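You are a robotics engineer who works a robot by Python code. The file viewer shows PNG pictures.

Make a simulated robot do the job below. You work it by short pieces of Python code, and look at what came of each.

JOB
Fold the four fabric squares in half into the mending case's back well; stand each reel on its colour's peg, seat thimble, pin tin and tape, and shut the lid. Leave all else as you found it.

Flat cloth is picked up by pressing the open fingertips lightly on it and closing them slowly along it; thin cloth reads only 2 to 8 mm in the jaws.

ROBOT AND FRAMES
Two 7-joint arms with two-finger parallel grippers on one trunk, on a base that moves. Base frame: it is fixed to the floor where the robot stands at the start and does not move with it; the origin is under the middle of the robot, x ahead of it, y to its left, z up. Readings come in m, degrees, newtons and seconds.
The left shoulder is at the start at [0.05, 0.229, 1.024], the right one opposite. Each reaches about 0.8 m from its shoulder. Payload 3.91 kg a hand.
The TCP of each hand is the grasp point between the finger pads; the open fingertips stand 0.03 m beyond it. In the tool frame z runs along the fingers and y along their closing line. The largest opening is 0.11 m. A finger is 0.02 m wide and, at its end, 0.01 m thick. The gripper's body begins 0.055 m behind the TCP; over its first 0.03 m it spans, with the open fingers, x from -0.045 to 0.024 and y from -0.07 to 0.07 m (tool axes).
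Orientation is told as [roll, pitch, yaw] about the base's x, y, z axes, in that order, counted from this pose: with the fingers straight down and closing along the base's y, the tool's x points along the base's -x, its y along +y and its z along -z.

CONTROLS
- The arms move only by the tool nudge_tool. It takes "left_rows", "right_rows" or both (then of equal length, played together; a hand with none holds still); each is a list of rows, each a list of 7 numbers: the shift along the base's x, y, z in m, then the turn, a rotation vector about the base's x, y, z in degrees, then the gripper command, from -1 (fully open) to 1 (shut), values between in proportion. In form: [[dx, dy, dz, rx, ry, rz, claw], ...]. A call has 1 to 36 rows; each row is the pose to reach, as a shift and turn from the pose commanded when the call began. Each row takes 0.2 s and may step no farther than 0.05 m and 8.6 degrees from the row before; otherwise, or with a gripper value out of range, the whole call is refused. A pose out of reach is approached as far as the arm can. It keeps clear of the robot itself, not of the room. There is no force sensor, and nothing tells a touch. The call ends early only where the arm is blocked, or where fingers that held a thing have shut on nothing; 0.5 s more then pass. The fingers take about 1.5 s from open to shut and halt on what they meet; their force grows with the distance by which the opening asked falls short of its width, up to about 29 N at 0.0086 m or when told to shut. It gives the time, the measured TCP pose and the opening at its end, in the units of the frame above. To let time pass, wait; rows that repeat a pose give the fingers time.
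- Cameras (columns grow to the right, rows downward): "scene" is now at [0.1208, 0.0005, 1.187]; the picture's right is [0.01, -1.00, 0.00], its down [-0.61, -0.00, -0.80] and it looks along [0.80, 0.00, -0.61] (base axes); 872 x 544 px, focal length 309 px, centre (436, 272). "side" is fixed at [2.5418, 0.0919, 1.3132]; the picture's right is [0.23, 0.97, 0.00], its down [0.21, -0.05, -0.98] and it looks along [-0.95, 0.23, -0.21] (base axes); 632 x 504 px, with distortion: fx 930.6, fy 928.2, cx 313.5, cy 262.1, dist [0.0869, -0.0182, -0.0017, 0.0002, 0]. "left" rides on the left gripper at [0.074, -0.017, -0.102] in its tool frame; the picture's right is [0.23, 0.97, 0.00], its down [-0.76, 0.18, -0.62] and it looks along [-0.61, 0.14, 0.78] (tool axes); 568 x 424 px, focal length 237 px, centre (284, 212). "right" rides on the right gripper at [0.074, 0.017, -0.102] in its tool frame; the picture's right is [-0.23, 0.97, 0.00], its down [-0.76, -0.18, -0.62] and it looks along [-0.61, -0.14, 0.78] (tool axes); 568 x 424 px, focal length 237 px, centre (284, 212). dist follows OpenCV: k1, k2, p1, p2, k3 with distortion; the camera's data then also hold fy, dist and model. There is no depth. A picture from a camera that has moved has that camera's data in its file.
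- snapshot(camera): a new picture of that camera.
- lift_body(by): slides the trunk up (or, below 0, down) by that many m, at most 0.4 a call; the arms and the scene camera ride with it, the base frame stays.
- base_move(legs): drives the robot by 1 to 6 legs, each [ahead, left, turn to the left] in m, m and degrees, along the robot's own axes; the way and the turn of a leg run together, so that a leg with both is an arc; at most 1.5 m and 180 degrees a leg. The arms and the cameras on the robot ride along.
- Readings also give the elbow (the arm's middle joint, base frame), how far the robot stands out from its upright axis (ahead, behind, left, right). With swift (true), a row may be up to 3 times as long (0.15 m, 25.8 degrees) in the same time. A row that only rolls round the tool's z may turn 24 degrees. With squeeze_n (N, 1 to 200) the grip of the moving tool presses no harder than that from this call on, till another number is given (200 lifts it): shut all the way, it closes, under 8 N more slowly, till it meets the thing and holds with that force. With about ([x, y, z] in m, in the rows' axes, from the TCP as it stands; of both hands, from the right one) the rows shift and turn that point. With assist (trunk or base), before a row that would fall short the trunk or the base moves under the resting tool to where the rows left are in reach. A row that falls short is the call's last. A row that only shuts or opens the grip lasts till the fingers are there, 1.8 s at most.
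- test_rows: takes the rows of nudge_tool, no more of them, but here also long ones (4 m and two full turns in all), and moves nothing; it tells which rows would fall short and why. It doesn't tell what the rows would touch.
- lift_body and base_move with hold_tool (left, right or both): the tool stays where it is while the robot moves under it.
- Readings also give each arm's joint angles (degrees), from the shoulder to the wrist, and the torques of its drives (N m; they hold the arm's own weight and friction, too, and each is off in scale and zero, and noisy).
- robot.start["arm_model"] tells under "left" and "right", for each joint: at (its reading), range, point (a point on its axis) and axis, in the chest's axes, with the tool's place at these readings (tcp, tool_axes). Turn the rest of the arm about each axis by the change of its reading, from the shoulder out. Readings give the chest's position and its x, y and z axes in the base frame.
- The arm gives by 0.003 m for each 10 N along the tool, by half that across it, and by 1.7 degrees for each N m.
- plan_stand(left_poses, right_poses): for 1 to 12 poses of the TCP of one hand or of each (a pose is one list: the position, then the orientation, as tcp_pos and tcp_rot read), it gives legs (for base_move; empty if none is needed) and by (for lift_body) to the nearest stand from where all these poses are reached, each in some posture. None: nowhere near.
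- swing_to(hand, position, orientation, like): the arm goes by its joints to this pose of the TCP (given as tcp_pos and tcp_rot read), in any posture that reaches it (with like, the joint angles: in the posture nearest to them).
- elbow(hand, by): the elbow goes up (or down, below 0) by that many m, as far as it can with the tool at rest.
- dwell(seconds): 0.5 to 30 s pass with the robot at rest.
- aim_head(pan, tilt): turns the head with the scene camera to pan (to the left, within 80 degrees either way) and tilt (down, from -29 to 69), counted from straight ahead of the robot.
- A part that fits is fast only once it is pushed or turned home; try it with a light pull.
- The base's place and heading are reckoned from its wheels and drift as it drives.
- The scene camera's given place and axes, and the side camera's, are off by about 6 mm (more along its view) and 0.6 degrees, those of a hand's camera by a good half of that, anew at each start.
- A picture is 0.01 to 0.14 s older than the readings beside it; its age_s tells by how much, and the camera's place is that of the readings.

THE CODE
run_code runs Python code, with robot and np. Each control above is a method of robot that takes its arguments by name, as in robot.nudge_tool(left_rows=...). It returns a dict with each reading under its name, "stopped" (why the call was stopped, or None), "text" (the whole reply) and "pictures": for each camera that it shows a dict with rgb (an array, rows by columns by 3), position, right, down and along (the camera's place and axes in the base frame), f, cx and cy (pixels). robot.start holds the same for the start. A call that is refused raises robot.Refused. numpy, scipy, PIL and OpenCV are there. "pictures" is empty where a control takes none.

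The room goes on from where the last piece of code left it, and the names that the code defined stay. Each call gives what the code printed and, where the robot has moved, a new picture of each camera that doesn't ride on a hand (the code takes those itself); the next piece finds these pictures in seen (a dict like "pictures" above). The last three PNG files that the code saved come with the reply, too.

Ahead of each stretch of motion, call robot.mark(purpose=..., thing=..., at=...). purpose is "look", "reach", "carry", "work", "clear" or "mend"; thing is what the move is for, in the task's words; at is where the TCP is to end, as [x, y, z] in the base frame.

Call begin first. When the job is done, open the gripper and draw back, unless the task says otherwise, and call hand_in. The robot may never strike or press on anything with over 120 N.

Request:
begin()

```text
The code runs in /workdir/runs/start0.
time_s: 0.0
left_tcp_pos: [0.2686, 0.5158, 1.0329]
left_tcp_rot: [-0.1, -0.4, 0.4]
left_width: 0.11
left_joint angles: [30.2, 129.2, -24.7, 102.9, 125.0, -92.5, -4.4]
left_joint torques: [2.59, 8.3, 7.2, -3.32, -0.11, -0.02, 0.06]
left_elbow: [-0.029, 0.4749, 1.197]
right_tcp_pos: [0.2828, -0.0548, 0.9695]
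right_tcp_rot: [-0.3, 0.2, 0.0]
right_width: 0.11
right_joint angles: [108.9, 26.5, -79.2, 124.0, -64.8, 96.2, -79.5]
right_joint torques: [8.12, -0.5, 3.37, -3.23, -0.16, 0.02, -0.02]
right_elbow: [0.32, -0.35, 1.12]
trunk travel left (down, up): [-0.244, 0.259]
robot x, y, heading: [-0.0018, 0.0026, -0.0]
stands out: [0.38, 0.3, 0.59, 0.41]
chest position: [0.0002, 0.0001, 1.0236]
chest axes: [[1.0, 0.0, 0.0], [0.0, 1.0, 0.0], [0.0, 0.0, 1.0]]
head pan, tilt: [0.3, 37.3]
at 0 s; pictures: scene, side
```

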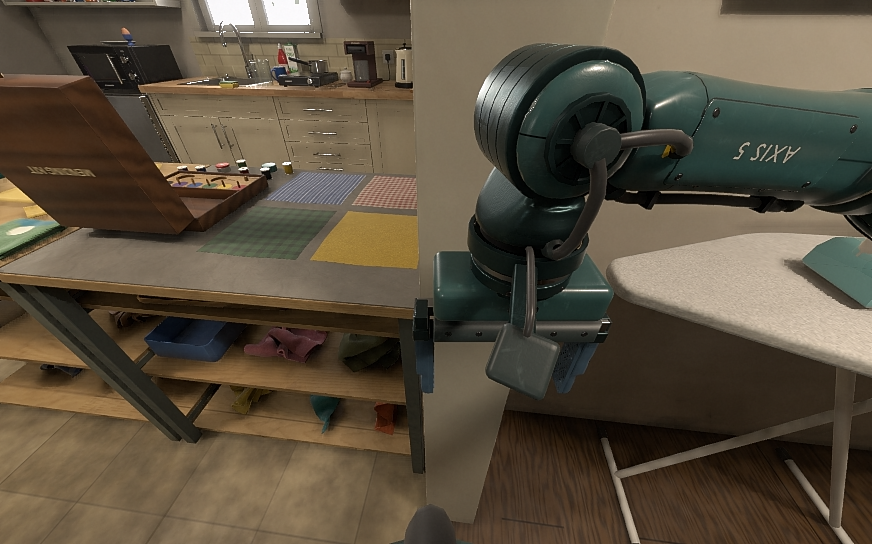

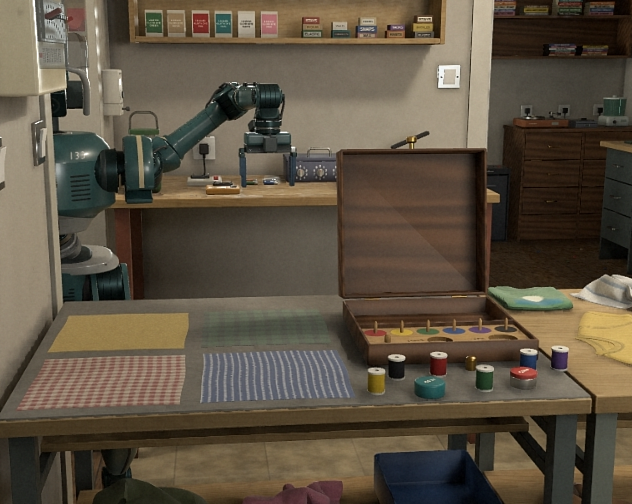

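```python
import numpy as np, cv2, json
from PIL import Image
print(robot.start.keys())
for k,v in robot.start.items():
    if k not in('pictures','text'):
        print(k, v)
for k,p in robot.start['pictures'].items():
    print(k,{a:b for a,b in p.items() if a!='rgb'})
def save(p,name,crop=None,s=2):
    im=p['rgb'] if isinstance(p,dict) else p
    if crop is not None:
        x0,y0,x1,y1=crop; im=im[y0:y1,x0:x1]
    im=cv2.resize(np.ascontiguousarray(im),None,fx=s,fy=s,interpolation=cv2.INTER_CUBIC)
    Image.fromarray(im).save(name)
P=robot.start['pictures']
save(P['side'],'a.png',(300,270,632,430),4)
save(P['scene'],'b.png',(0,60,440,330),3)
l=robot.snapshot(camera='left'); 
print(l.keys())
save(l['pictures']['left'],'c.png',None,2)
```

```text
dict_keys(['stopped', 'text', 'time_s', 'left_tcp_pos', 'left_tcp_rot', 'left_width', 'left_joint angles', 'left_joint torques', 'left_elbow', 'right_tcp_pos', 'right_tcp_rot', 'right_width', 'right_joint angles', 'right_joint torques', 'right_elbow', 'trunk travel left (down, up)', 'robot x, y, heading', 'stands out', 'chest position', 'chest axes', 'head pan, tilt', 'pictures', 'arm_model'])
stopped None
time_s 0.0
left_tcp_pos [0.2686, 0.5158, 1.0329]
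left_tcp_rot [-0.1, -0.4, 0.4]
left_width 0.11
left_joint angles [30.2, 129.2, -24.7, 102.9, 125.0, -92.5, -4.4]
left_joint torques [2.59, 8.3, 7.2, -3.32, -0.11, -0.02, 0.06]
left_elbow [-0.029, 0.4749, 1.197]
right_tcp_pos [0.2828, -0.0548, 0.9695]
right_tcp_rot [-0.3, 0.2, 0.0]
right_width 0.11
right_joint angles [108.9, 26.5, -79.2, 124.0, -64.8, 96.2, -79.5]
right_joint torques [8.12, -0.5, 3.37, -3.23, -0.16, 0.02, -0.02]
right_elbow [0.32, -0.35, 1.12]
trunk travel left (down, up) [-0.244, 0.259]
robot x, y, heading [-0.0018, 0.0026, -0.0]
stands out [0.38, 0.3, 0.59, 0.41]
chest position [0.0002, 0.0001, 1.0236]
chest axes [[1.0, 0.0, 0.0], [0.0, 1.0, 0.0], [0.0, 0.0, 1.0]]
head pan, tilt [0.3, 37.3]
arm_model {'left': {'at': [30.15, 129.15, -24.67, 102.9, 125.04, -92.48, -4.38], 'range': [[-66.0, 170.0], [-23.0, 147.0], [-147.0, 147.0], [2.0, 144.0], [-164.0, 164.0], [-115.0, 115.0], [-172.0, 172.0]], 'point': [[0.05, 0.1646, 0.0], [0.05, 0.229, 0.0], [0.0205, 0.3011, 0.0508], [-0.0294, 0.4747, 0.1728], [0.0642, 0.499, 0.189], [0.2673, 0.5161, 0.1993], [0.2677, 0.516, 0.1443]], 'axis': [[0.0, -1.0, 0.0], [0.8647, 0.0, 0.5023], [0.3172, -0.7755, -0.546], [-0.007, 0.5737, -0.819], [-0.9952, -0.0838, -0.0502], [0.0838, -0.9965, 0.0023], [-0.007, 0.0017, 1.0]], 'slides': [False, False, False, False, False, False, False], 'tcp': [0.2686, 0.5158, 0.0093], 'tool_axes': [[-0.9999, -0.0074, -0.007], [-0.0074, 1.0, -0.0018], [0.007, -0.0017, -1.0]]}, 'right': {'at': [108.92, 26.48, -79.16, 124.0, -64.82, 96.15, -79.51], 'range': [[-66.0, 170.0], [-23.0, 147.0], [-147.0, 147.0], [2.0, 144.0], [-164.0, 164.0], [-115.0, 115.0], [-172.0, 172.0]], 'point': [[0.05, -0.1646, 0.0], [0.05, -0.229, 0.0], [0.1287, -0.2705, 0.027], [0.3196, -0.3496, 0.0964], [0.3202, -0.2533, 0.1146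], [0.2834, -0.0537, 0.1356], [0.2832, -0.054, 0.0806]], 'axis': [[0.0, -1.0, 0.0], [0.3242, 0.0, -0.946], [0.8468, -0.4458, 0.2902], [-0.3977, -0.1684, 0.9019], [-0.1807, 0.9781, 0.1029], [-0.9833, -0.182, 0.0042], [-0.0034, -0.0049, -1.0]], 'slides': [False, False, False, False, False, False, False], 'tcp': [0.2827, -0.0547, -0.0544], 'tool_axes': [[-1.0, 0.0, 0.0034], [0.0, 1.0, -0.0049], [-0.0034, -0.0049, -1.0]]}}
scene {'position': array([1.208e-01, 5.000e-04, 1.187e+00]), 'right': array([ 0.0058, -1.    ,  0.    ]), 'down': array([-0.6054, -0.0035, -0.7959]), 'along': array([ 0.7959,  0.0046, -0.6055]), 'f': 308.8, 'cx': 436.0, 'cy': 272.0, 'age_s': 0.051}
right {'position': array([ 0.2096, -0.0367,  1.0728]), 'right': array([ 0.2279,  0.9736, -0.006 ]), 'down': array([ 0.7636, -0.1749,  0.6215]), 'along': array([ 0.6042, -0.1463, -0.7834]), 'f': 237.3, 'cx': 284.0, 'cy': 212.0, 'age_s': 0.024}
left {'position': array([0.1949, 0.4979, 1.1338]), 'right': array([-0.2338,  0.9722, -0.0037]), 'down': array([0.756 , 0.1842, 0.6282]), 'along': array([ 0.6114,  0.1441, -0.7781]), 'f': 237.3, 'cx': 284.0, 'cy': 212.0, 'age_s': 0.028}
side {'position': array([2.5418, 0.0919, 1.3132]), 'right': array([0.2309, 0.973 , 0.    ]), 'down': array([ 0.2056, -0.0488, -0.9774]), 'along': array([-0.951 ,  0.2257, -0.2114]), 'f': 930.6, 'cx': 313.5, 'cy': 262.1, 'fy': 928.2, 'dist': array([ 0.0869, -0.0182, -0.0017,  0.0002,  0.    ]), 'model': 'radial', 'age_s': 0.098}
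dict_keys(['stopped', 'text', 'taken', 'pictures'])
at 0 s; pictures: a.png, b.png, c.png
```

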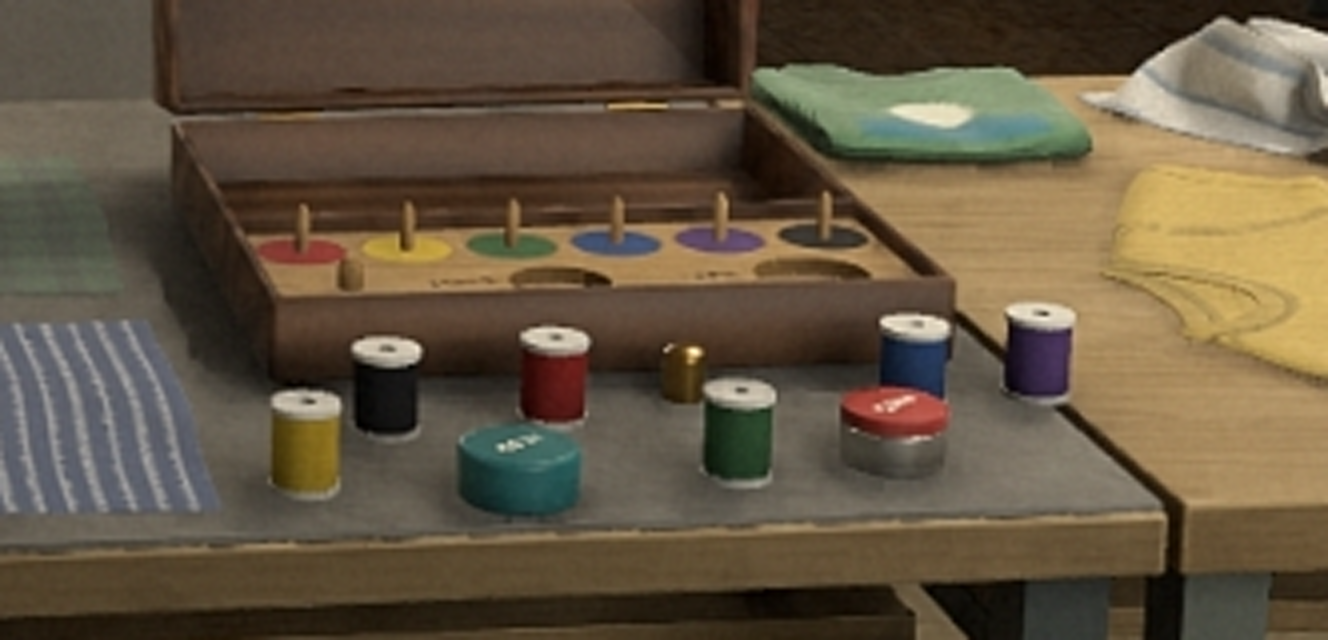

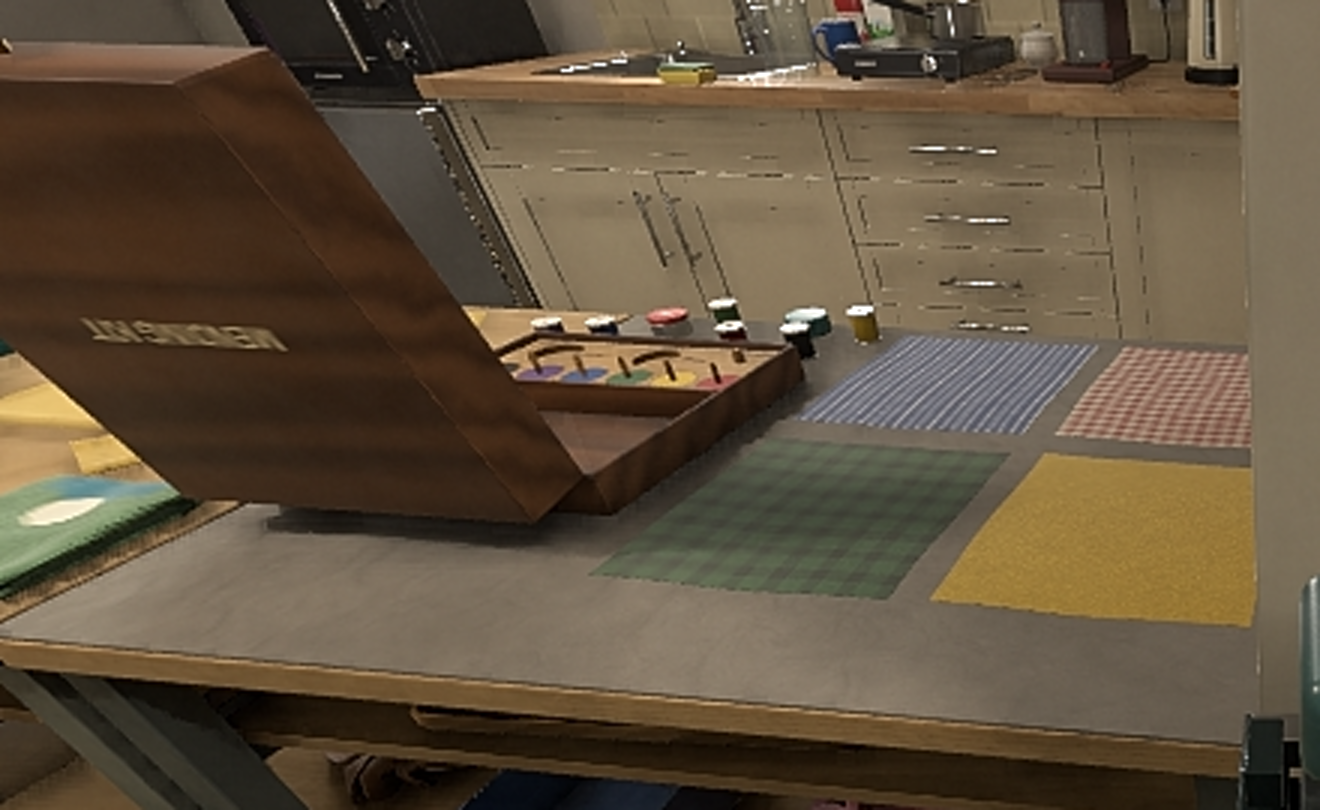

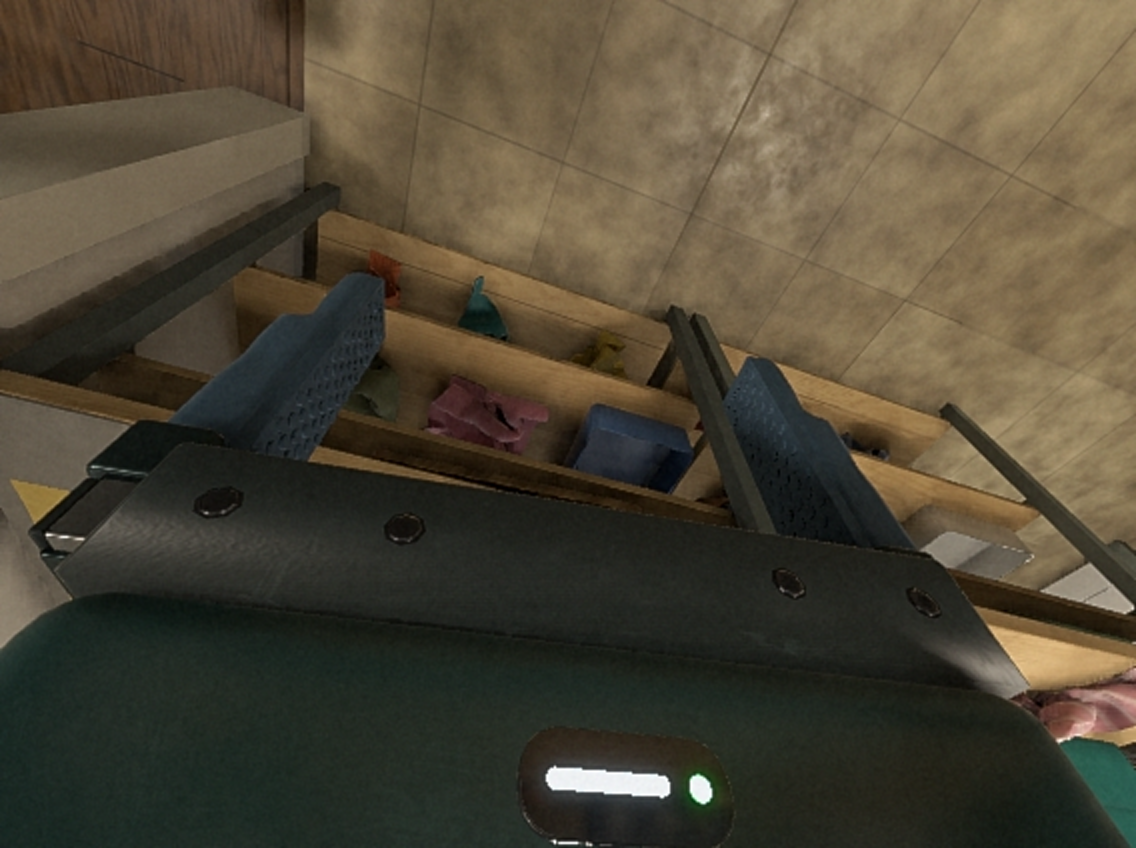

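```python
def ray(p,u,v):
    if 'dist' in p and p.get('dist') is not None:
        K=np.array([[p['f'],0,p['cx']],[0,p.get('fy',p['f']),p['cy']],[0,0,1]])
        x,y=cv2.undistortPoints(np.array([[[u,v]]],float),K,np.array(p['dist']))[0,0]
    else:
        x=(u-p['cx'])/p['f']; y=(v-p['cy'])/p['f']
    d=np.array(p['along'])+x*np.array(p['right'])+y*np.array(p['down'])
    return np.array(p['position']),d/np.linalg.norm(d)
def onz(p,u,v,z):
    o,d=ray(p,u,v); return o+d*(z-o[2])/d[2]
def tri(*obs):
    A=np.zeros((3,3));b=np.zeros(3);R=[]
    for p,u,v in obs:
        o,d=ray(p,u,v);M=np.eye(3)-np.outer(d,d);A+=M;b+=M@o;R.append((o,M))
    X=np.linalg.solve(A,b)
    return X,[round(float(np.linalg.norm(M@(X-o))),4) for o,M in R]
def proj(p,X):
    X=np.array(X,float)-np.array(p['position'])
    z=X@p['along'];x=X@p['right']/z;y=X@p['down']/z
    if p.get('dist') is not None:
        k1,k2,p1,p2,k3=p['dist'];r2=x*x+y*y;c=1+k1*r2+k2*r2*r2+k3*r2**3
        x,y=x*c+2*p1*x*y+p2*(r2+2*x*x),y*c+p1*(r2+2*y*y)+2*p2*x*y
    return np.array([p['cx']+p['f']*x,p['cy']+p.get('fy',p['f'])*y])
np.set_printoptions(precision=4,suppress=True)
S0=P['scene'];D0=P['side']
for n,a,b in [('yellow c',(311,260),(188,313)),('yellow c2',(348,211),(184,348)),('blue1',(365,175),(200,402)),('blue2',(343,204),(203,353)),('blue3',(301,172),(354,397)),('blue4',(265,200),(336,350)),('reel y top',(287,163),(376,371)),('pins',(222,165),(523,371)),('lid corner',(89,76),(338,150))]:
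    print(n,tri((S0,*a),(D0,*b)))
robot.mark(purpose='look',thing='the way round the table',at=[0.27,0.52,1.03])
r=robot.aim_head(pan=65,tilt=25)
print(r['text'])
```

```text
yellow c (array([0.666 , 0.2717, 0.8025]), [0.0023, 0.0023])
yellow c2 (array([0.9006, 0.2432, 0.8022]), [0.0055, 0.0055])
blue1 (array([1.1773, 0.2444, 0.8018]), [0.0096, 0.0096])
blue2 (array([0.9452, 0.2704, 0.8032]), [0.0029, 0.0029])
blue3 (array([1.205 , 0.4801, 0.8006]), [0.0078, 0.0078])
blue4 (array([0.9734, 0.5085, 0.8011]), [0.0035, 0.0035])
reel y top (array([1.1948, 0.5173, 0.8363]), [0.0061, 0.0061])
pins (array([1.2126, 0.7593, 0.8233]), [0.0051, 0.0051])
lid corner (array([0.7177, 0.5756, 1.1366]), [0.0006, 0.0006])
time_s: 1.8
left_tcp_pos: [0.2686, 0.5158, 1.0329]
left_tcp_rot: [-0.1, -0.4, 0.4]
left_width: 0.11
left_joint angles: [30.2, 129.2, -24.7, 102.9, 125.0, -92.5, -4.4]
left_joint torques: [2.41, 8.67, 7.06, -3.01, -0.13, 0.02, 0.05]
left_elbow: [-0.029, 0.4749, 1.197]
right_tcp_pos: [0.2828, -0.0548, 0.9695]
right_tcp_rot: [-0.3, 0.2, 0.0]
right_width: 0.11
right_joint angles: [108.9, 26.5, -79.2, 124.0, -64.8, 96.2, -79.5]
right_joint torques: [8.1, -0.91, 3.41, -3.19, -0.18, -0.01, 0.02]
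right_elbow: [0.32, -0.35, 1.12]
trunk travel left (down, up): [-0.244, 0.259]
robot x, y, heading: [-0.0018, 0.0026, -0.0]
stands out: [0.38, 0.3, 0.59, 0.41]
chest position: [0.0002, 0.0001, 1.0236]
chest axes: [[1.0, 0.0, 0.0], [0.0, 1.0, 0.0], [0.0, 0.0, 1.0]]
head pan, tilt: [65.0, 25.0]
at 2 s; pictures: scene, side
```

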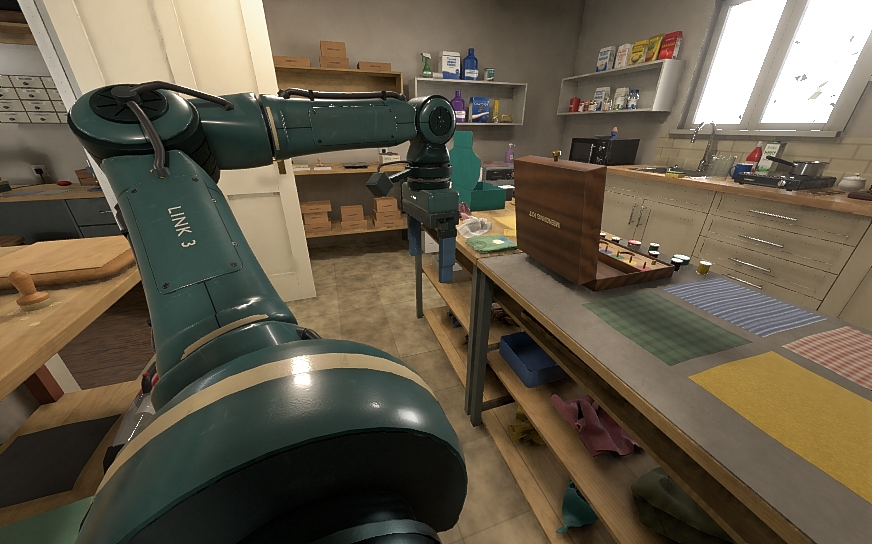

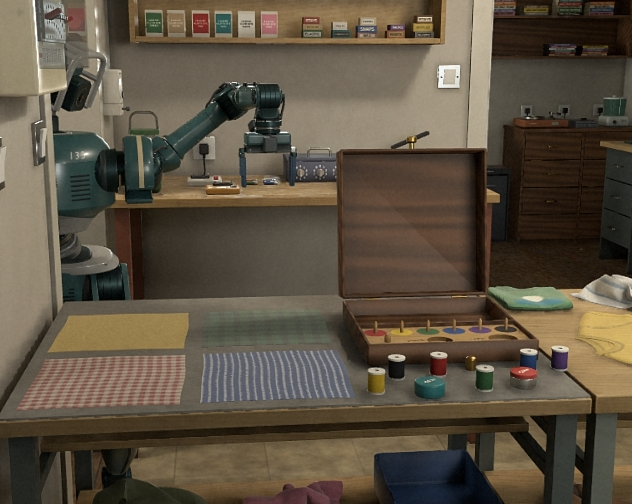

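```python
S1=seen['scene']
save(S1,'a.png',(200,60,620,420),3)
for n,(u,v) in dict(leg1=(476,424),leg1b=(470,412),leg2=(420,318),door_r=(316,297),door_l=(285,300),shelf=(312,262),shelf2=(400,252),cab=(815,310)).items():
    print(n,onz(S1,u,v,0))
for n,(u,v) in dict(t1=(479,260),t2=(470,258),t3=(872,530),lt=(140,285),lt2=(0,395),lt3=(125,235),far=(515,203),far2=(872,330)).items():
    print(n,onz(S1,u,v,0.8))
for n,(u,v) in dict(a=(0,421),b=(592,399),c=(65,301),d=(486,291),e=(632,398)).items():
    print(n,onz(D0,u,v,0.8))
for n,(u,v) in dict(a=(0,273),b=(415,309),c=(80,228)).items():
    print(n,onz(S0,u,v,0.8))
for n,(u,v) in dict(a=(427,521),b=(472,523),c=(505,410),d=(636,544),e=(604,438),f=(195,442),g=(418,473)).items():
    print(n,onz(S0,u,v,0.0))
```

```text
leg1 [0.6447 0.8914 0.    ]
leg1b [0.6536 0.9588 0.    ]
leg2 [0.7424 1.7904 0.    ]
door_r [0.1127 2.4125 0.    ]
door_l [-0.1098  2.4648  0.    ]
shelf [0.1499 3.1699 0.    ]
shelf2 [1.0323 3.0593 0.    ]
cab [3.402  0.6633 0.    ]
t1 [0.6142 0.9055 0.8   ]
t2 [0.5956 0.9339 0.8   ]
t3 [0.5931 0.055  0.8   ]
lt [-0.3645  1.1589  0.8   ]
lt2 [-0.4318  0.7466  0.8   ]
lt3 [-0.5874  1.7665  0.8   ]
far [1.2844 1.5665 0.8   ]
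far2 [1.1901 0.1923 0.8   ]
a [ 1.1904 -0.0534  0.8   ]
b [1.3076 0.8262 0.8   ]
c [0.4997 0.0214 0.8   ]
d [0.6275 0.9494 0.8   ]
e [1.3167 0.8882 0.8   ]
a [0.6209 0.902  0.8   ]
b [0.52   0.0404 0.8   ]
c [0.8093 0.9112 0.8   ]
a [0.4135 0.0299 0.    ]
b [ 0.4094 -0.1083  0.    ]
c [ 0.7712 -0.2717  0.    ]
d [ 0.3628 -0.5865  0.    ]
e [ 0.6648 -0.6213  0.    ]
f [0.6418 0.8912 0.    ]
g [0.545  0.0645 0.    ]
at 2 s; pictures: a.png
```

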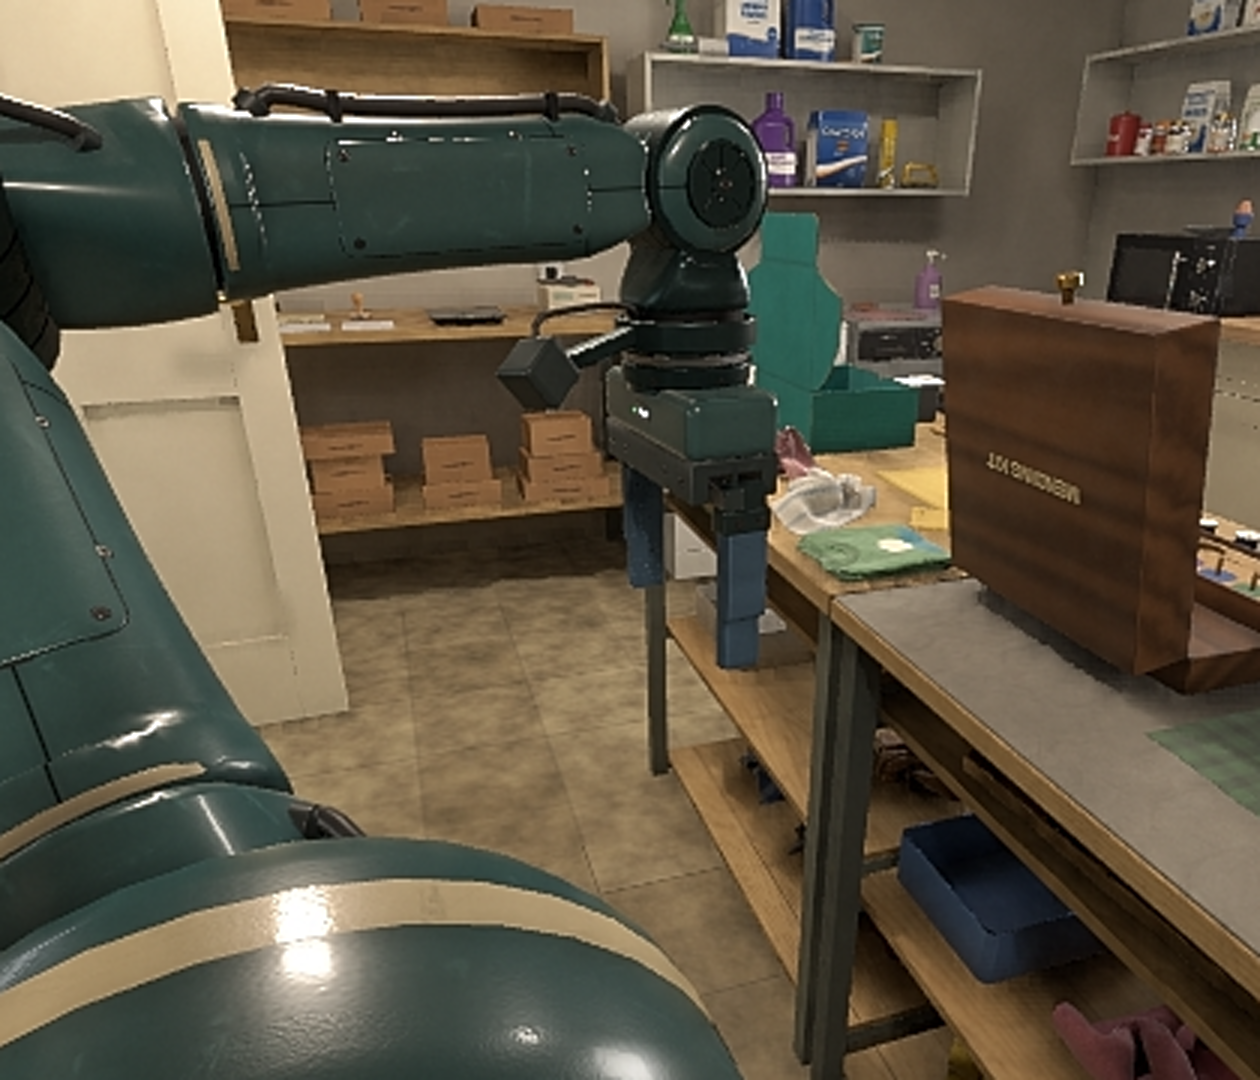

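```python
save(D0,'a.png',(20,60,300,504),3)
p=robot.snapshot(camera='right')['pictures']['right'];save(p,'b.png',None,2)
save(S1,'c.png',(0,0,340,340),3)
print(onz(S0,430,507,0.2),onz(S0,430,507,0.3),onz(D0,118,483,0))
```

```text
[0.3939 0.0179 0.2   ] [0.3662 0.0161 0.3   ] [-0.2796  0.1254  0.    ]
at 2 s; pictures: a.png, b.png, c.png
```

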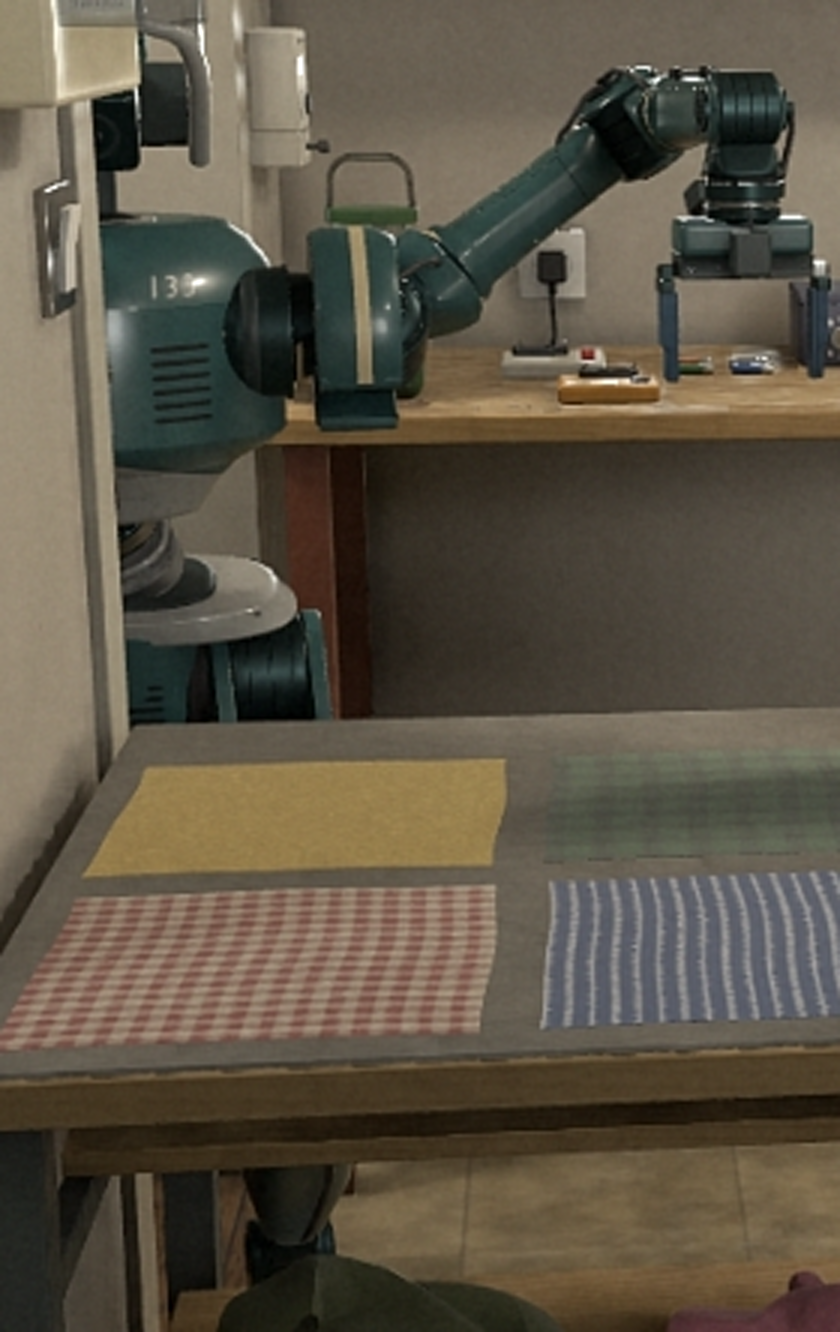

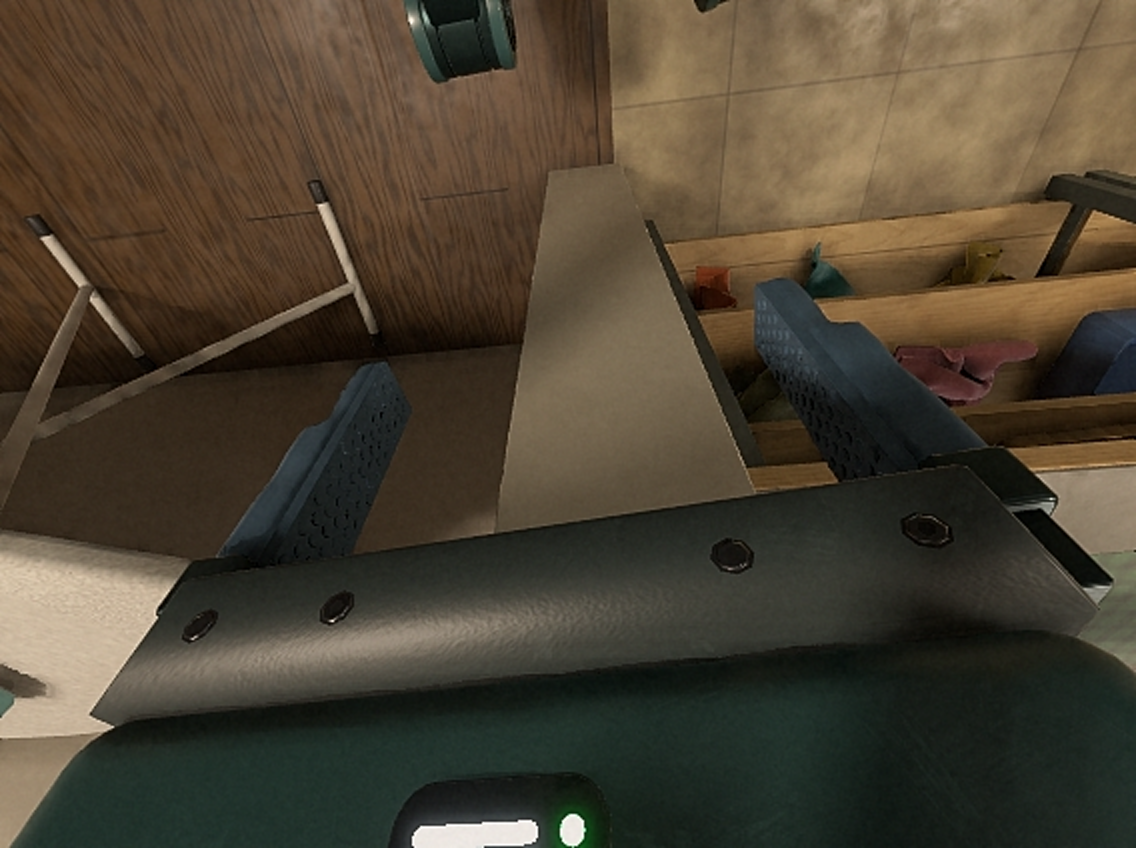

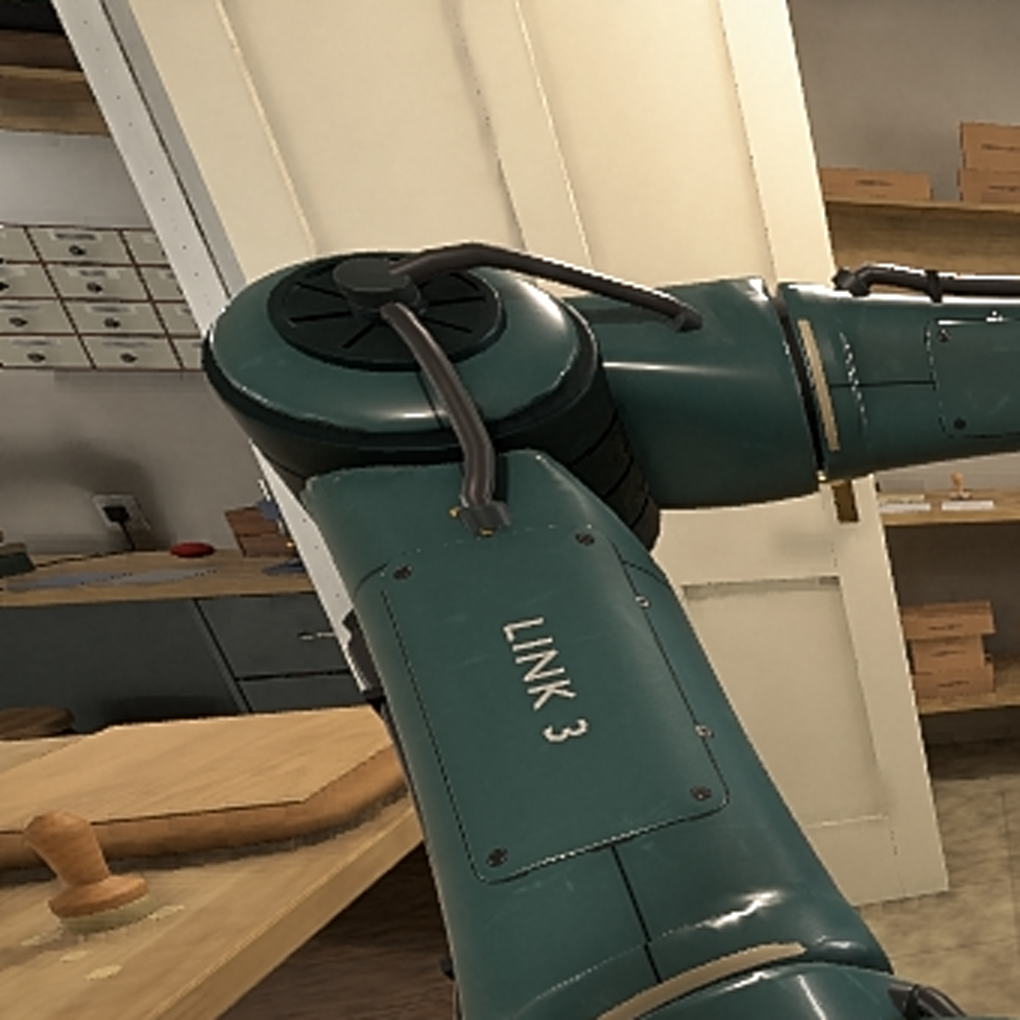

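```python
save(S1,'a.png',(0,200,220,544),3)
save(D0,'b.png',(300,100,632,300),4)
def plane(p,a,b):
    o,d1=ray(p,*a);_,d2=ray(p,*b);n=np.cross(d1,d2);n/=np.linalg.norm(n);return n,n@o
def line2(p1,p2,ys):
    for y in ys:
        A=np.array([p1[0],p2[0],[0,1,0]]);print(np.linalg.solve(A,[p1[1],p2[1],y]))
line2(plane(D0,(120,198),(336,195)),plane(S1,(0,372),(137,263)),[0.3,0.7,1.1])
print(S1['position'])
```

```text
[-0.3696  0.3     0.8962]
[-0.3452  0.7     0.8926]
[-0.3208  1.1     0.8889]
[0.0706 0.0883 1.2073]
at 2 s; pictures: a.png, b.png
```

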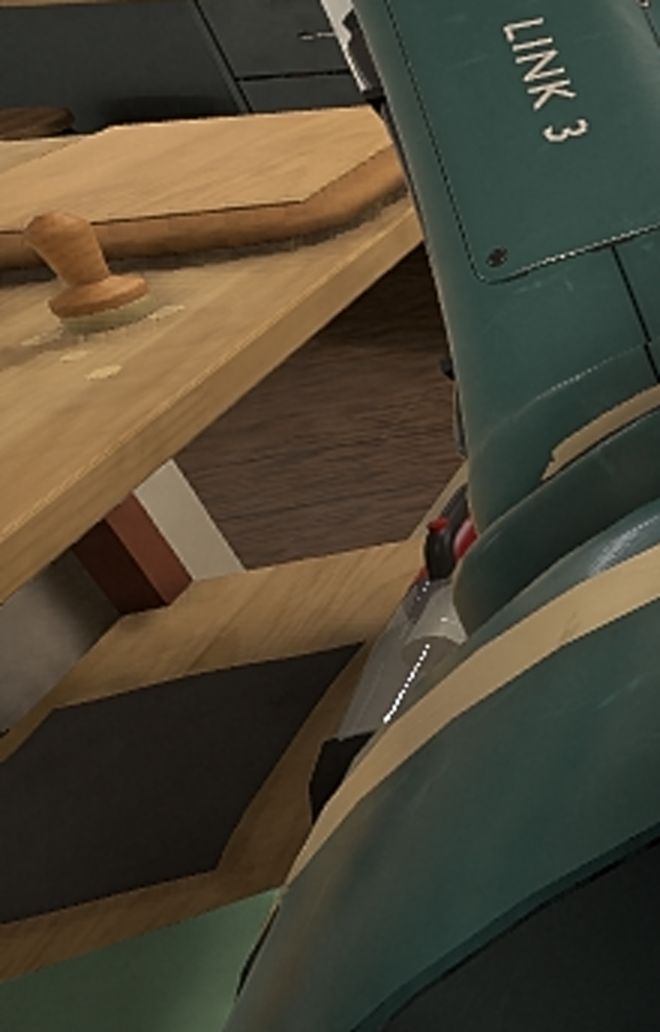

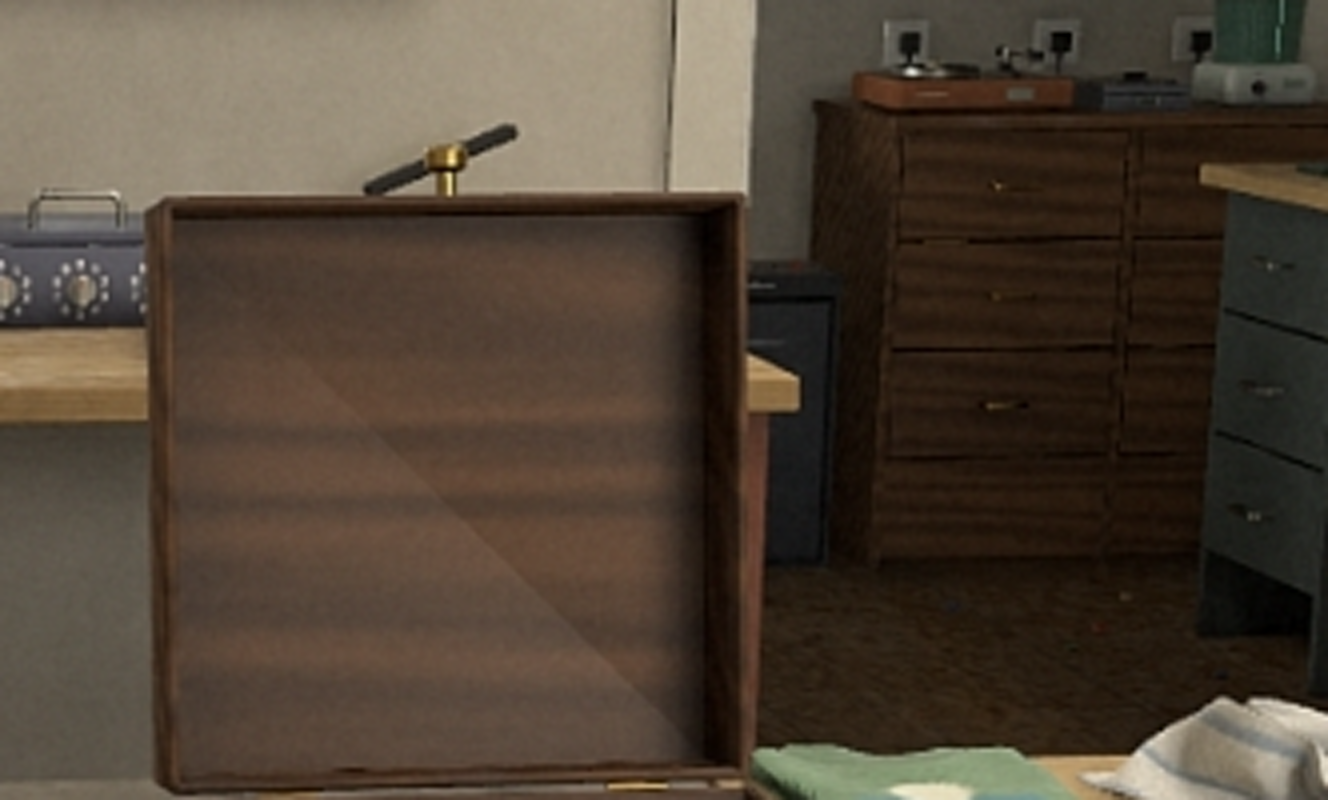

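```python
from scipy.spatial.transform import Rotation as Rot
from scipy.optimize import least_squares
AM=robot.start['arm_model']
R0=np.diag([-1.,1,-1])
def rpy2R(rpy): return Rot.from_euler('xyz',rpy,degrees=True).as_matrix()@R0
def R2rpy(R): return Rot.from_matrix(R@R0.T).as_euler('xyz',degrees=True)
def fk(h,q):
    m=AM[h];R=np.eye(3);t=np.zeros(3);pts=[]
    for i in range(7):
        p=np.array(m['point'][i]);a=np.array(m['axis'][i]);a=a/np.linalg.norm(a)
        pts.append(R@p+t)
        Ri=Rot.from_rotvec(a*np.radians(q[i]-m['at'][i])).as_matrix()
        t=R@(p-Ri@p)+t;R=R@Ri
    return R@np.array(m['tcp'])+t,R@np.array(m['tool_axes']).T,np.array(pts)
for h in('left','right'):
    x,R,pts=fk(h,[0]*7);print(h,x,R,pts,sep='\n')
print(rpy2R(robot.start['left_tcp_rot']),np.array(AM['left']['tool_axes']).T)
print('knee',tri((S0,430,507),(p,238,38)),'wheel',onz(p,355,5,0.05),onz(p,355,5,0.1))
# case
for n,a,b in [('FL top',(264,177),(368,344)),('FL bot',(268,188),(368,364)),('BL top',(197,219),(343,301)),('BL bot',(203,231),(344,315)),('thimblepeg',(246,177),(388,335)),('red peg top',(238,181),(376,321)),('black peg',(177,178),(506,318))]:
    print(n,tri((S0,*a),(D0,*b)))
for n,(u,v) in dict(FRtop=(538,339),BRtop=(487,295)).items(): print(n,onz(D0,u,v,0.84))
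print('bench end',onz(D0,499,194,0.89))
save(S0,'a.png',(150,150,300,250),8)
save(S1,'b.png',(560,220,730,310),7)
```

```text
left
[ 0.0501  0.229  -0.8001]
[[-1.      0.0001 -0.0001]
 [ 0.0001  1.      0.0001]
 [ 0.0001  0.     -1.    ]]
[[ 0.05    0.1646  0.    ]
 [ 0.05    0.229   0.    ]
 [ 0.05    0.229  -0.093 ]
 [ 0.07    0.229  -0.3101]
 [ 0.0501  0.229  -0.4061]
 [ 0.0501  0.229  -0.6101]
 [ 0.0501  0.229  -0.6651]]
right
[ 0.0501 -0.2289 -0.8   ]
[[-1.      0.     -0.0001]
 [ 0.      1.      0.0002]
 [ 0.0001  0.0002 -1.    ]]
[[ 0.05   -0.1646  0.    ]
 [ 0.05   -0.229   0.    ]
 [ 0.05   -0.229  -0.093 ]
 [ 0.0701 -0.229  -0.31  ]
 [ 0.0502 -0.229  -0.406 ]
 [ 0.0502 -0.2288 -0.61  ]
 [ 0.0502 -0.2289 -0.665 ]]
[[-1.     -0.007   0.007 ]
 [-0.007   1.     -0.0017]
 [-0.007  -0.0017 -1.    ]] [[-0.9999 -0.0074  0.007 ]
 [-0.0074  1.     -0.0017]
 [-0.007  -0.0018 -1.    ]]
knee (array([ 0.1922, -0.0224,  0.9969]), [0.0319, 0.0319]) wheel [0.2145 0.1926 0.05  ] [0.2143 0.1814 0.1   ]
FL top (array([1.0643, 0.5409, 0.8372]), [0.0029, 0.0029])
FL bot (array([1.0655, 0.541 , 0.8012]), [0.0027, 0.0027])
BL top (array([0.7801, 0.5727, 0.8398]), [0.0024, 0.0024])
BL bot (array([0.7798, 0.5742, 0.8087]), [0.0007, 0.0007])
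thimblepeg (array([1.0431, 0.5838, 0.8446]), [0.0031, 0.0031])
red peg top (array([0.9883, 0.5777, 0.8541]), [0.0016, 0.0016])
black peg (array([1.0412, 0.8013, 0.8511]), [0.0079, 0.0079])
FRtop [1.1182 0.8293 0.84  ]
BRtop [0.809  0.8706 0.84  ]
bench end [-0.2385  1.3682  0.89  ]
at 2 s; pictures: a.png, b.png
```

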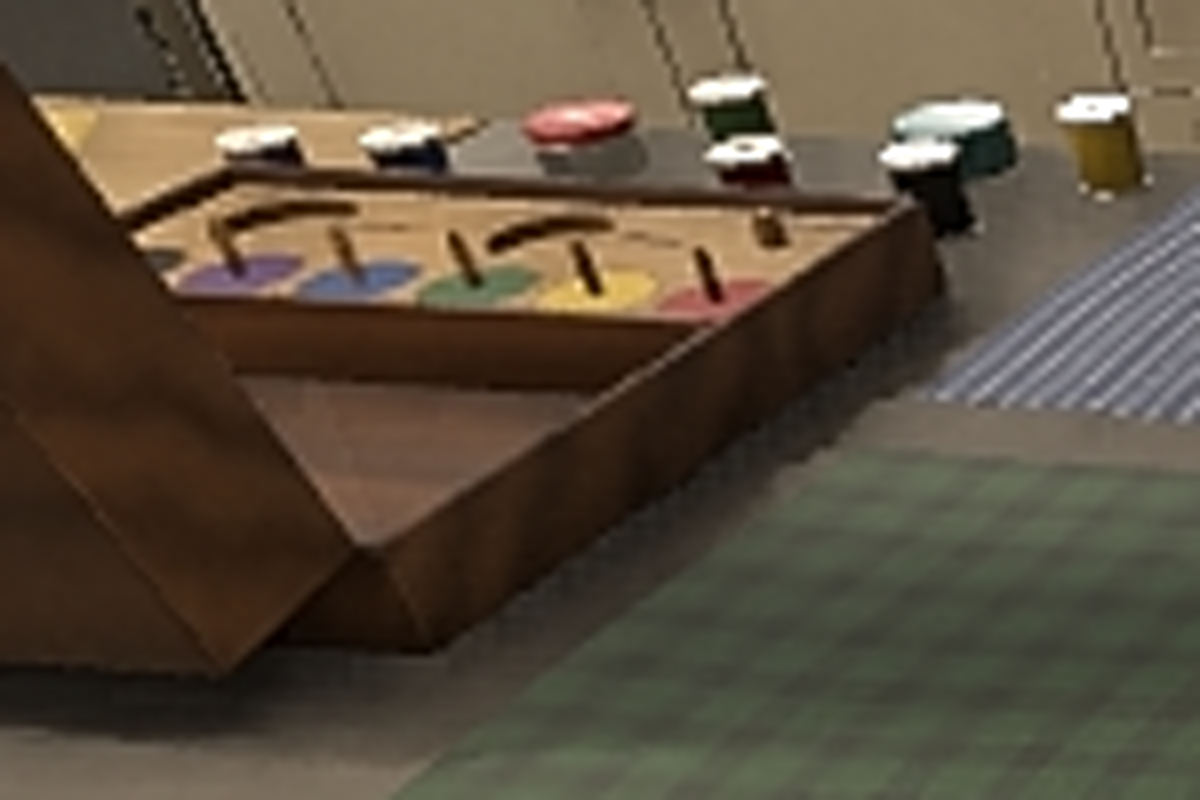

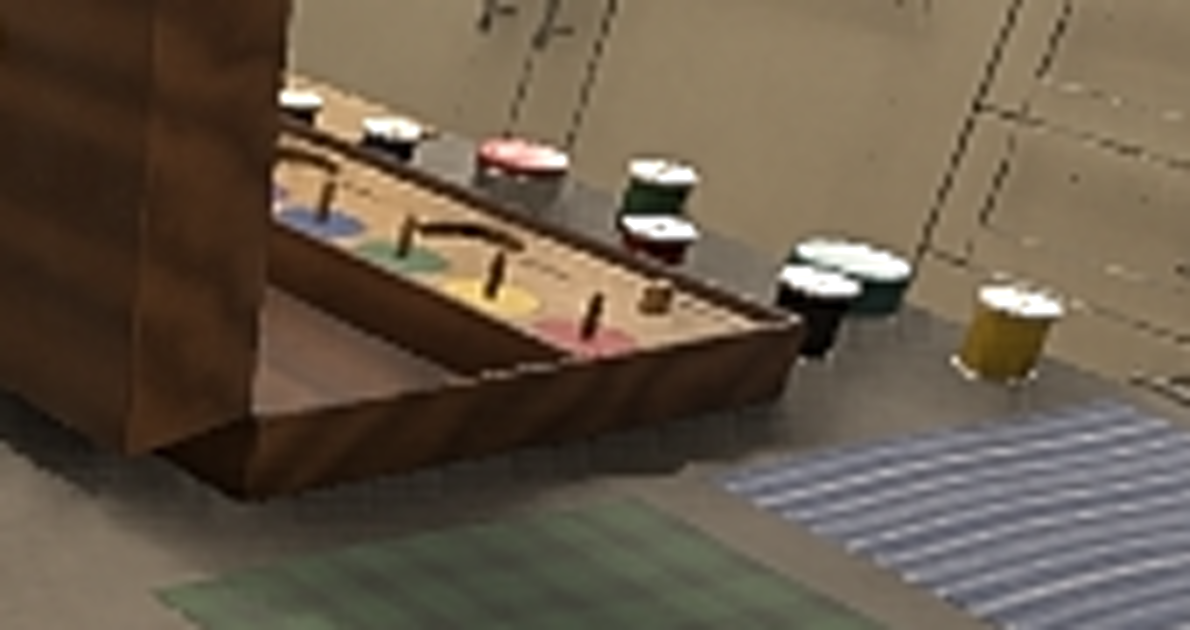

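```python
from scipy.spatial.transform import Slerp
ST={'r':r}
CMD={h:[np.array(r[h+'_tcp_pos']),rpy2R(r[h+'_tcp_rot'])] for h in('left','right')}
GR={'left':-1.,'right':-1.}
def sync(res=None,hands=('left','right')):
    res=res or ST['r']
    for h in hands: CMD[h]=[np.array(res[h+'_tcp_pos']),rpy2R(res[h+'_tcp_rot'])]
def show(res,keys=('time_s','left_tcp_pos','left_tcp_rot','left_width','left_joint angles','left_elbow','right_tcp_pos','right_tcp_rot','right_width','right_joint angles','right_elbow','robot x, y, heading','stands out','chest position')):
    ST['r']=res
    print('stopped:',res['stopped'])
    for k in keys: print(' ',k,res.get(k))
def RZ(a): return Rot.from_euler('z',a,degrees=True).as_matrix()
def RY(a): return Rot.from_euler('y',a,degrees=True).as_matrix()
def RX(a): return Rot.from_euler('x',a,degrees=True).as_matrix()
def torows(h,poses):
    p0,Q0=CMD[h]
    return [[*map(float,p-p0),*map(float,Rot.from_matrix(Q@Q0.T).as_rotvec(degrees=True)),float(np.clip(g,-1,1))] for p,Q,g in poses]
def ease(n):
    t=np.arange(1,n+1)/n
    return 0.5*t+0.5*(3*t*t-2*t**3)
p0,Q0=CMD['right'];p1=np.array([0.21,-0.40,1.04])
poses=[]
for s in ease(21):
    q=p0+(p1-p0)*s; q[0]-=0.025*np.sin(np.pi*s)
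    poses.append((q,RZ(-140*s)@Q0,-1))
rows=torows('right',poses)
t=robot.test_rows(right_rows=rows);print(t['text'])
```

```text
right hand would fall short: row 15, 16, 17, 18, 19, 20, 21 (row 15: joint 1, 6 at its end (1 is at the shoulder); short by 0.007 m and 2.0 degrees; another posture of the arm reaches the last pose; with assist the robot looks for a place from which the rows are in reach)
at 2 s; pictures: scene, side
```

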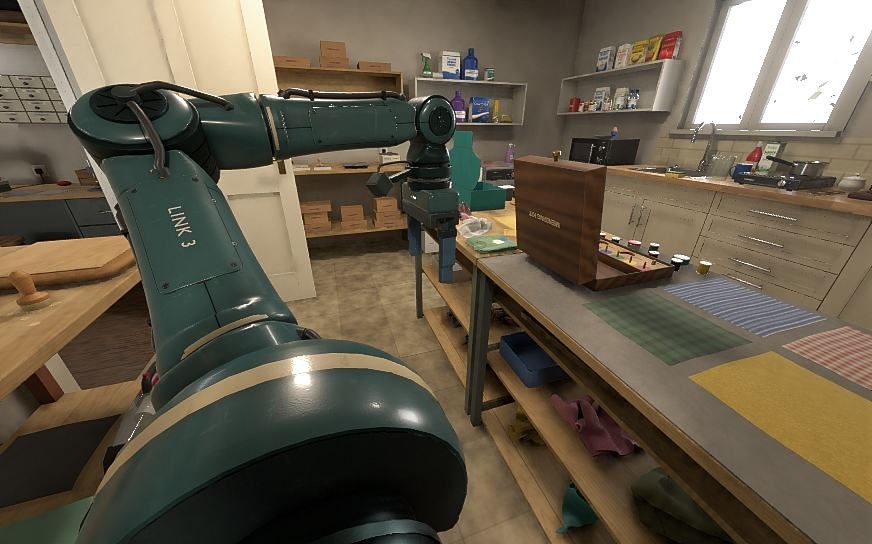

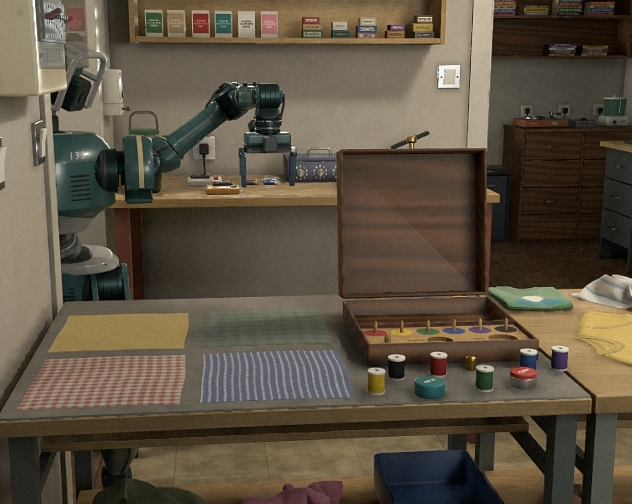

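```python
def ik(h,pos,R,q0,wq=1e-3,elb=None,we=0.05):
    lo,hi=np.array(AM[h]['range']).T
    q0=np.clip(np.array(q0,float),lo+1e-3,hi-1e-3)
    def f(q):
        x,Q,pts=fk(h,q)
        e=[*(x-pos),*(0.2*Rot.from_matrix(Q@R.T).as_rotvec()),*(wq*np.radians(q-q0))]
        if elb is not None: e.append(we*(pts[3][2]-elb))
        return e
    s=least_squares(f,q0,bounds=(lo,hi),x_scale=30,max_nfev=60)
    x,Q,pts=fk(h,s.x)
    return s.x,np.linalg.norm(x-pos),np.degrees(np.linalg.norm(Rot.from_matrix(Q@R.T).as_rotvec())),pts[3]
np.set_printoptions(precision=3,suppress=True,linewidth=160)
for tgt in ([0.25,-0.25,0.97],[0.26,-0.2,0.98],[0.27,-0.3,0.95]):
    p0,Q0=CMD['right'];p1=np.array(tgt)
    poses=[(p0+(p1-p0)*s,RZ(-120*s)@Q0,-1) for s in ease(18)]
    q=r['right_joint angles']
    for pp,QQ,_ in poses: q,e,a,el=ik('right',pp-[0,0,1.0236],QQ,q)
    print(tgt,q,round(e,4),el, robot.test_rows(right_rows=torows('right',poses))['text'])
print(robot.test_rows(right_rows=torows('right',poses)))
```

```text
[0.25, -0.25, 0.97] [123.966  73.289 -89.712 140.587 -57.641 102.353  11.023] 0.0 [ 0.14  -0.52   0.061] every row is in reach
[0.26, -0.2, 0.98] [126.717  60.519 -92.046 137.622 -55.378  96.255  18.825] 0.0 [ 0.187 -0.489  0.101] every row is in reach
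[0.27, -0.3, 0.95] [117.376  82.716 -89.52  137.283 -66.423 105.572  -2.066] 0.0 [ 0.102 -0.534  0.027] every row is in reach
{'stopped': None, 'text': 'every row is in reach', 'every row is in reach': '', 'pictures': {}}
at 2 s; pictures: scene, side
```

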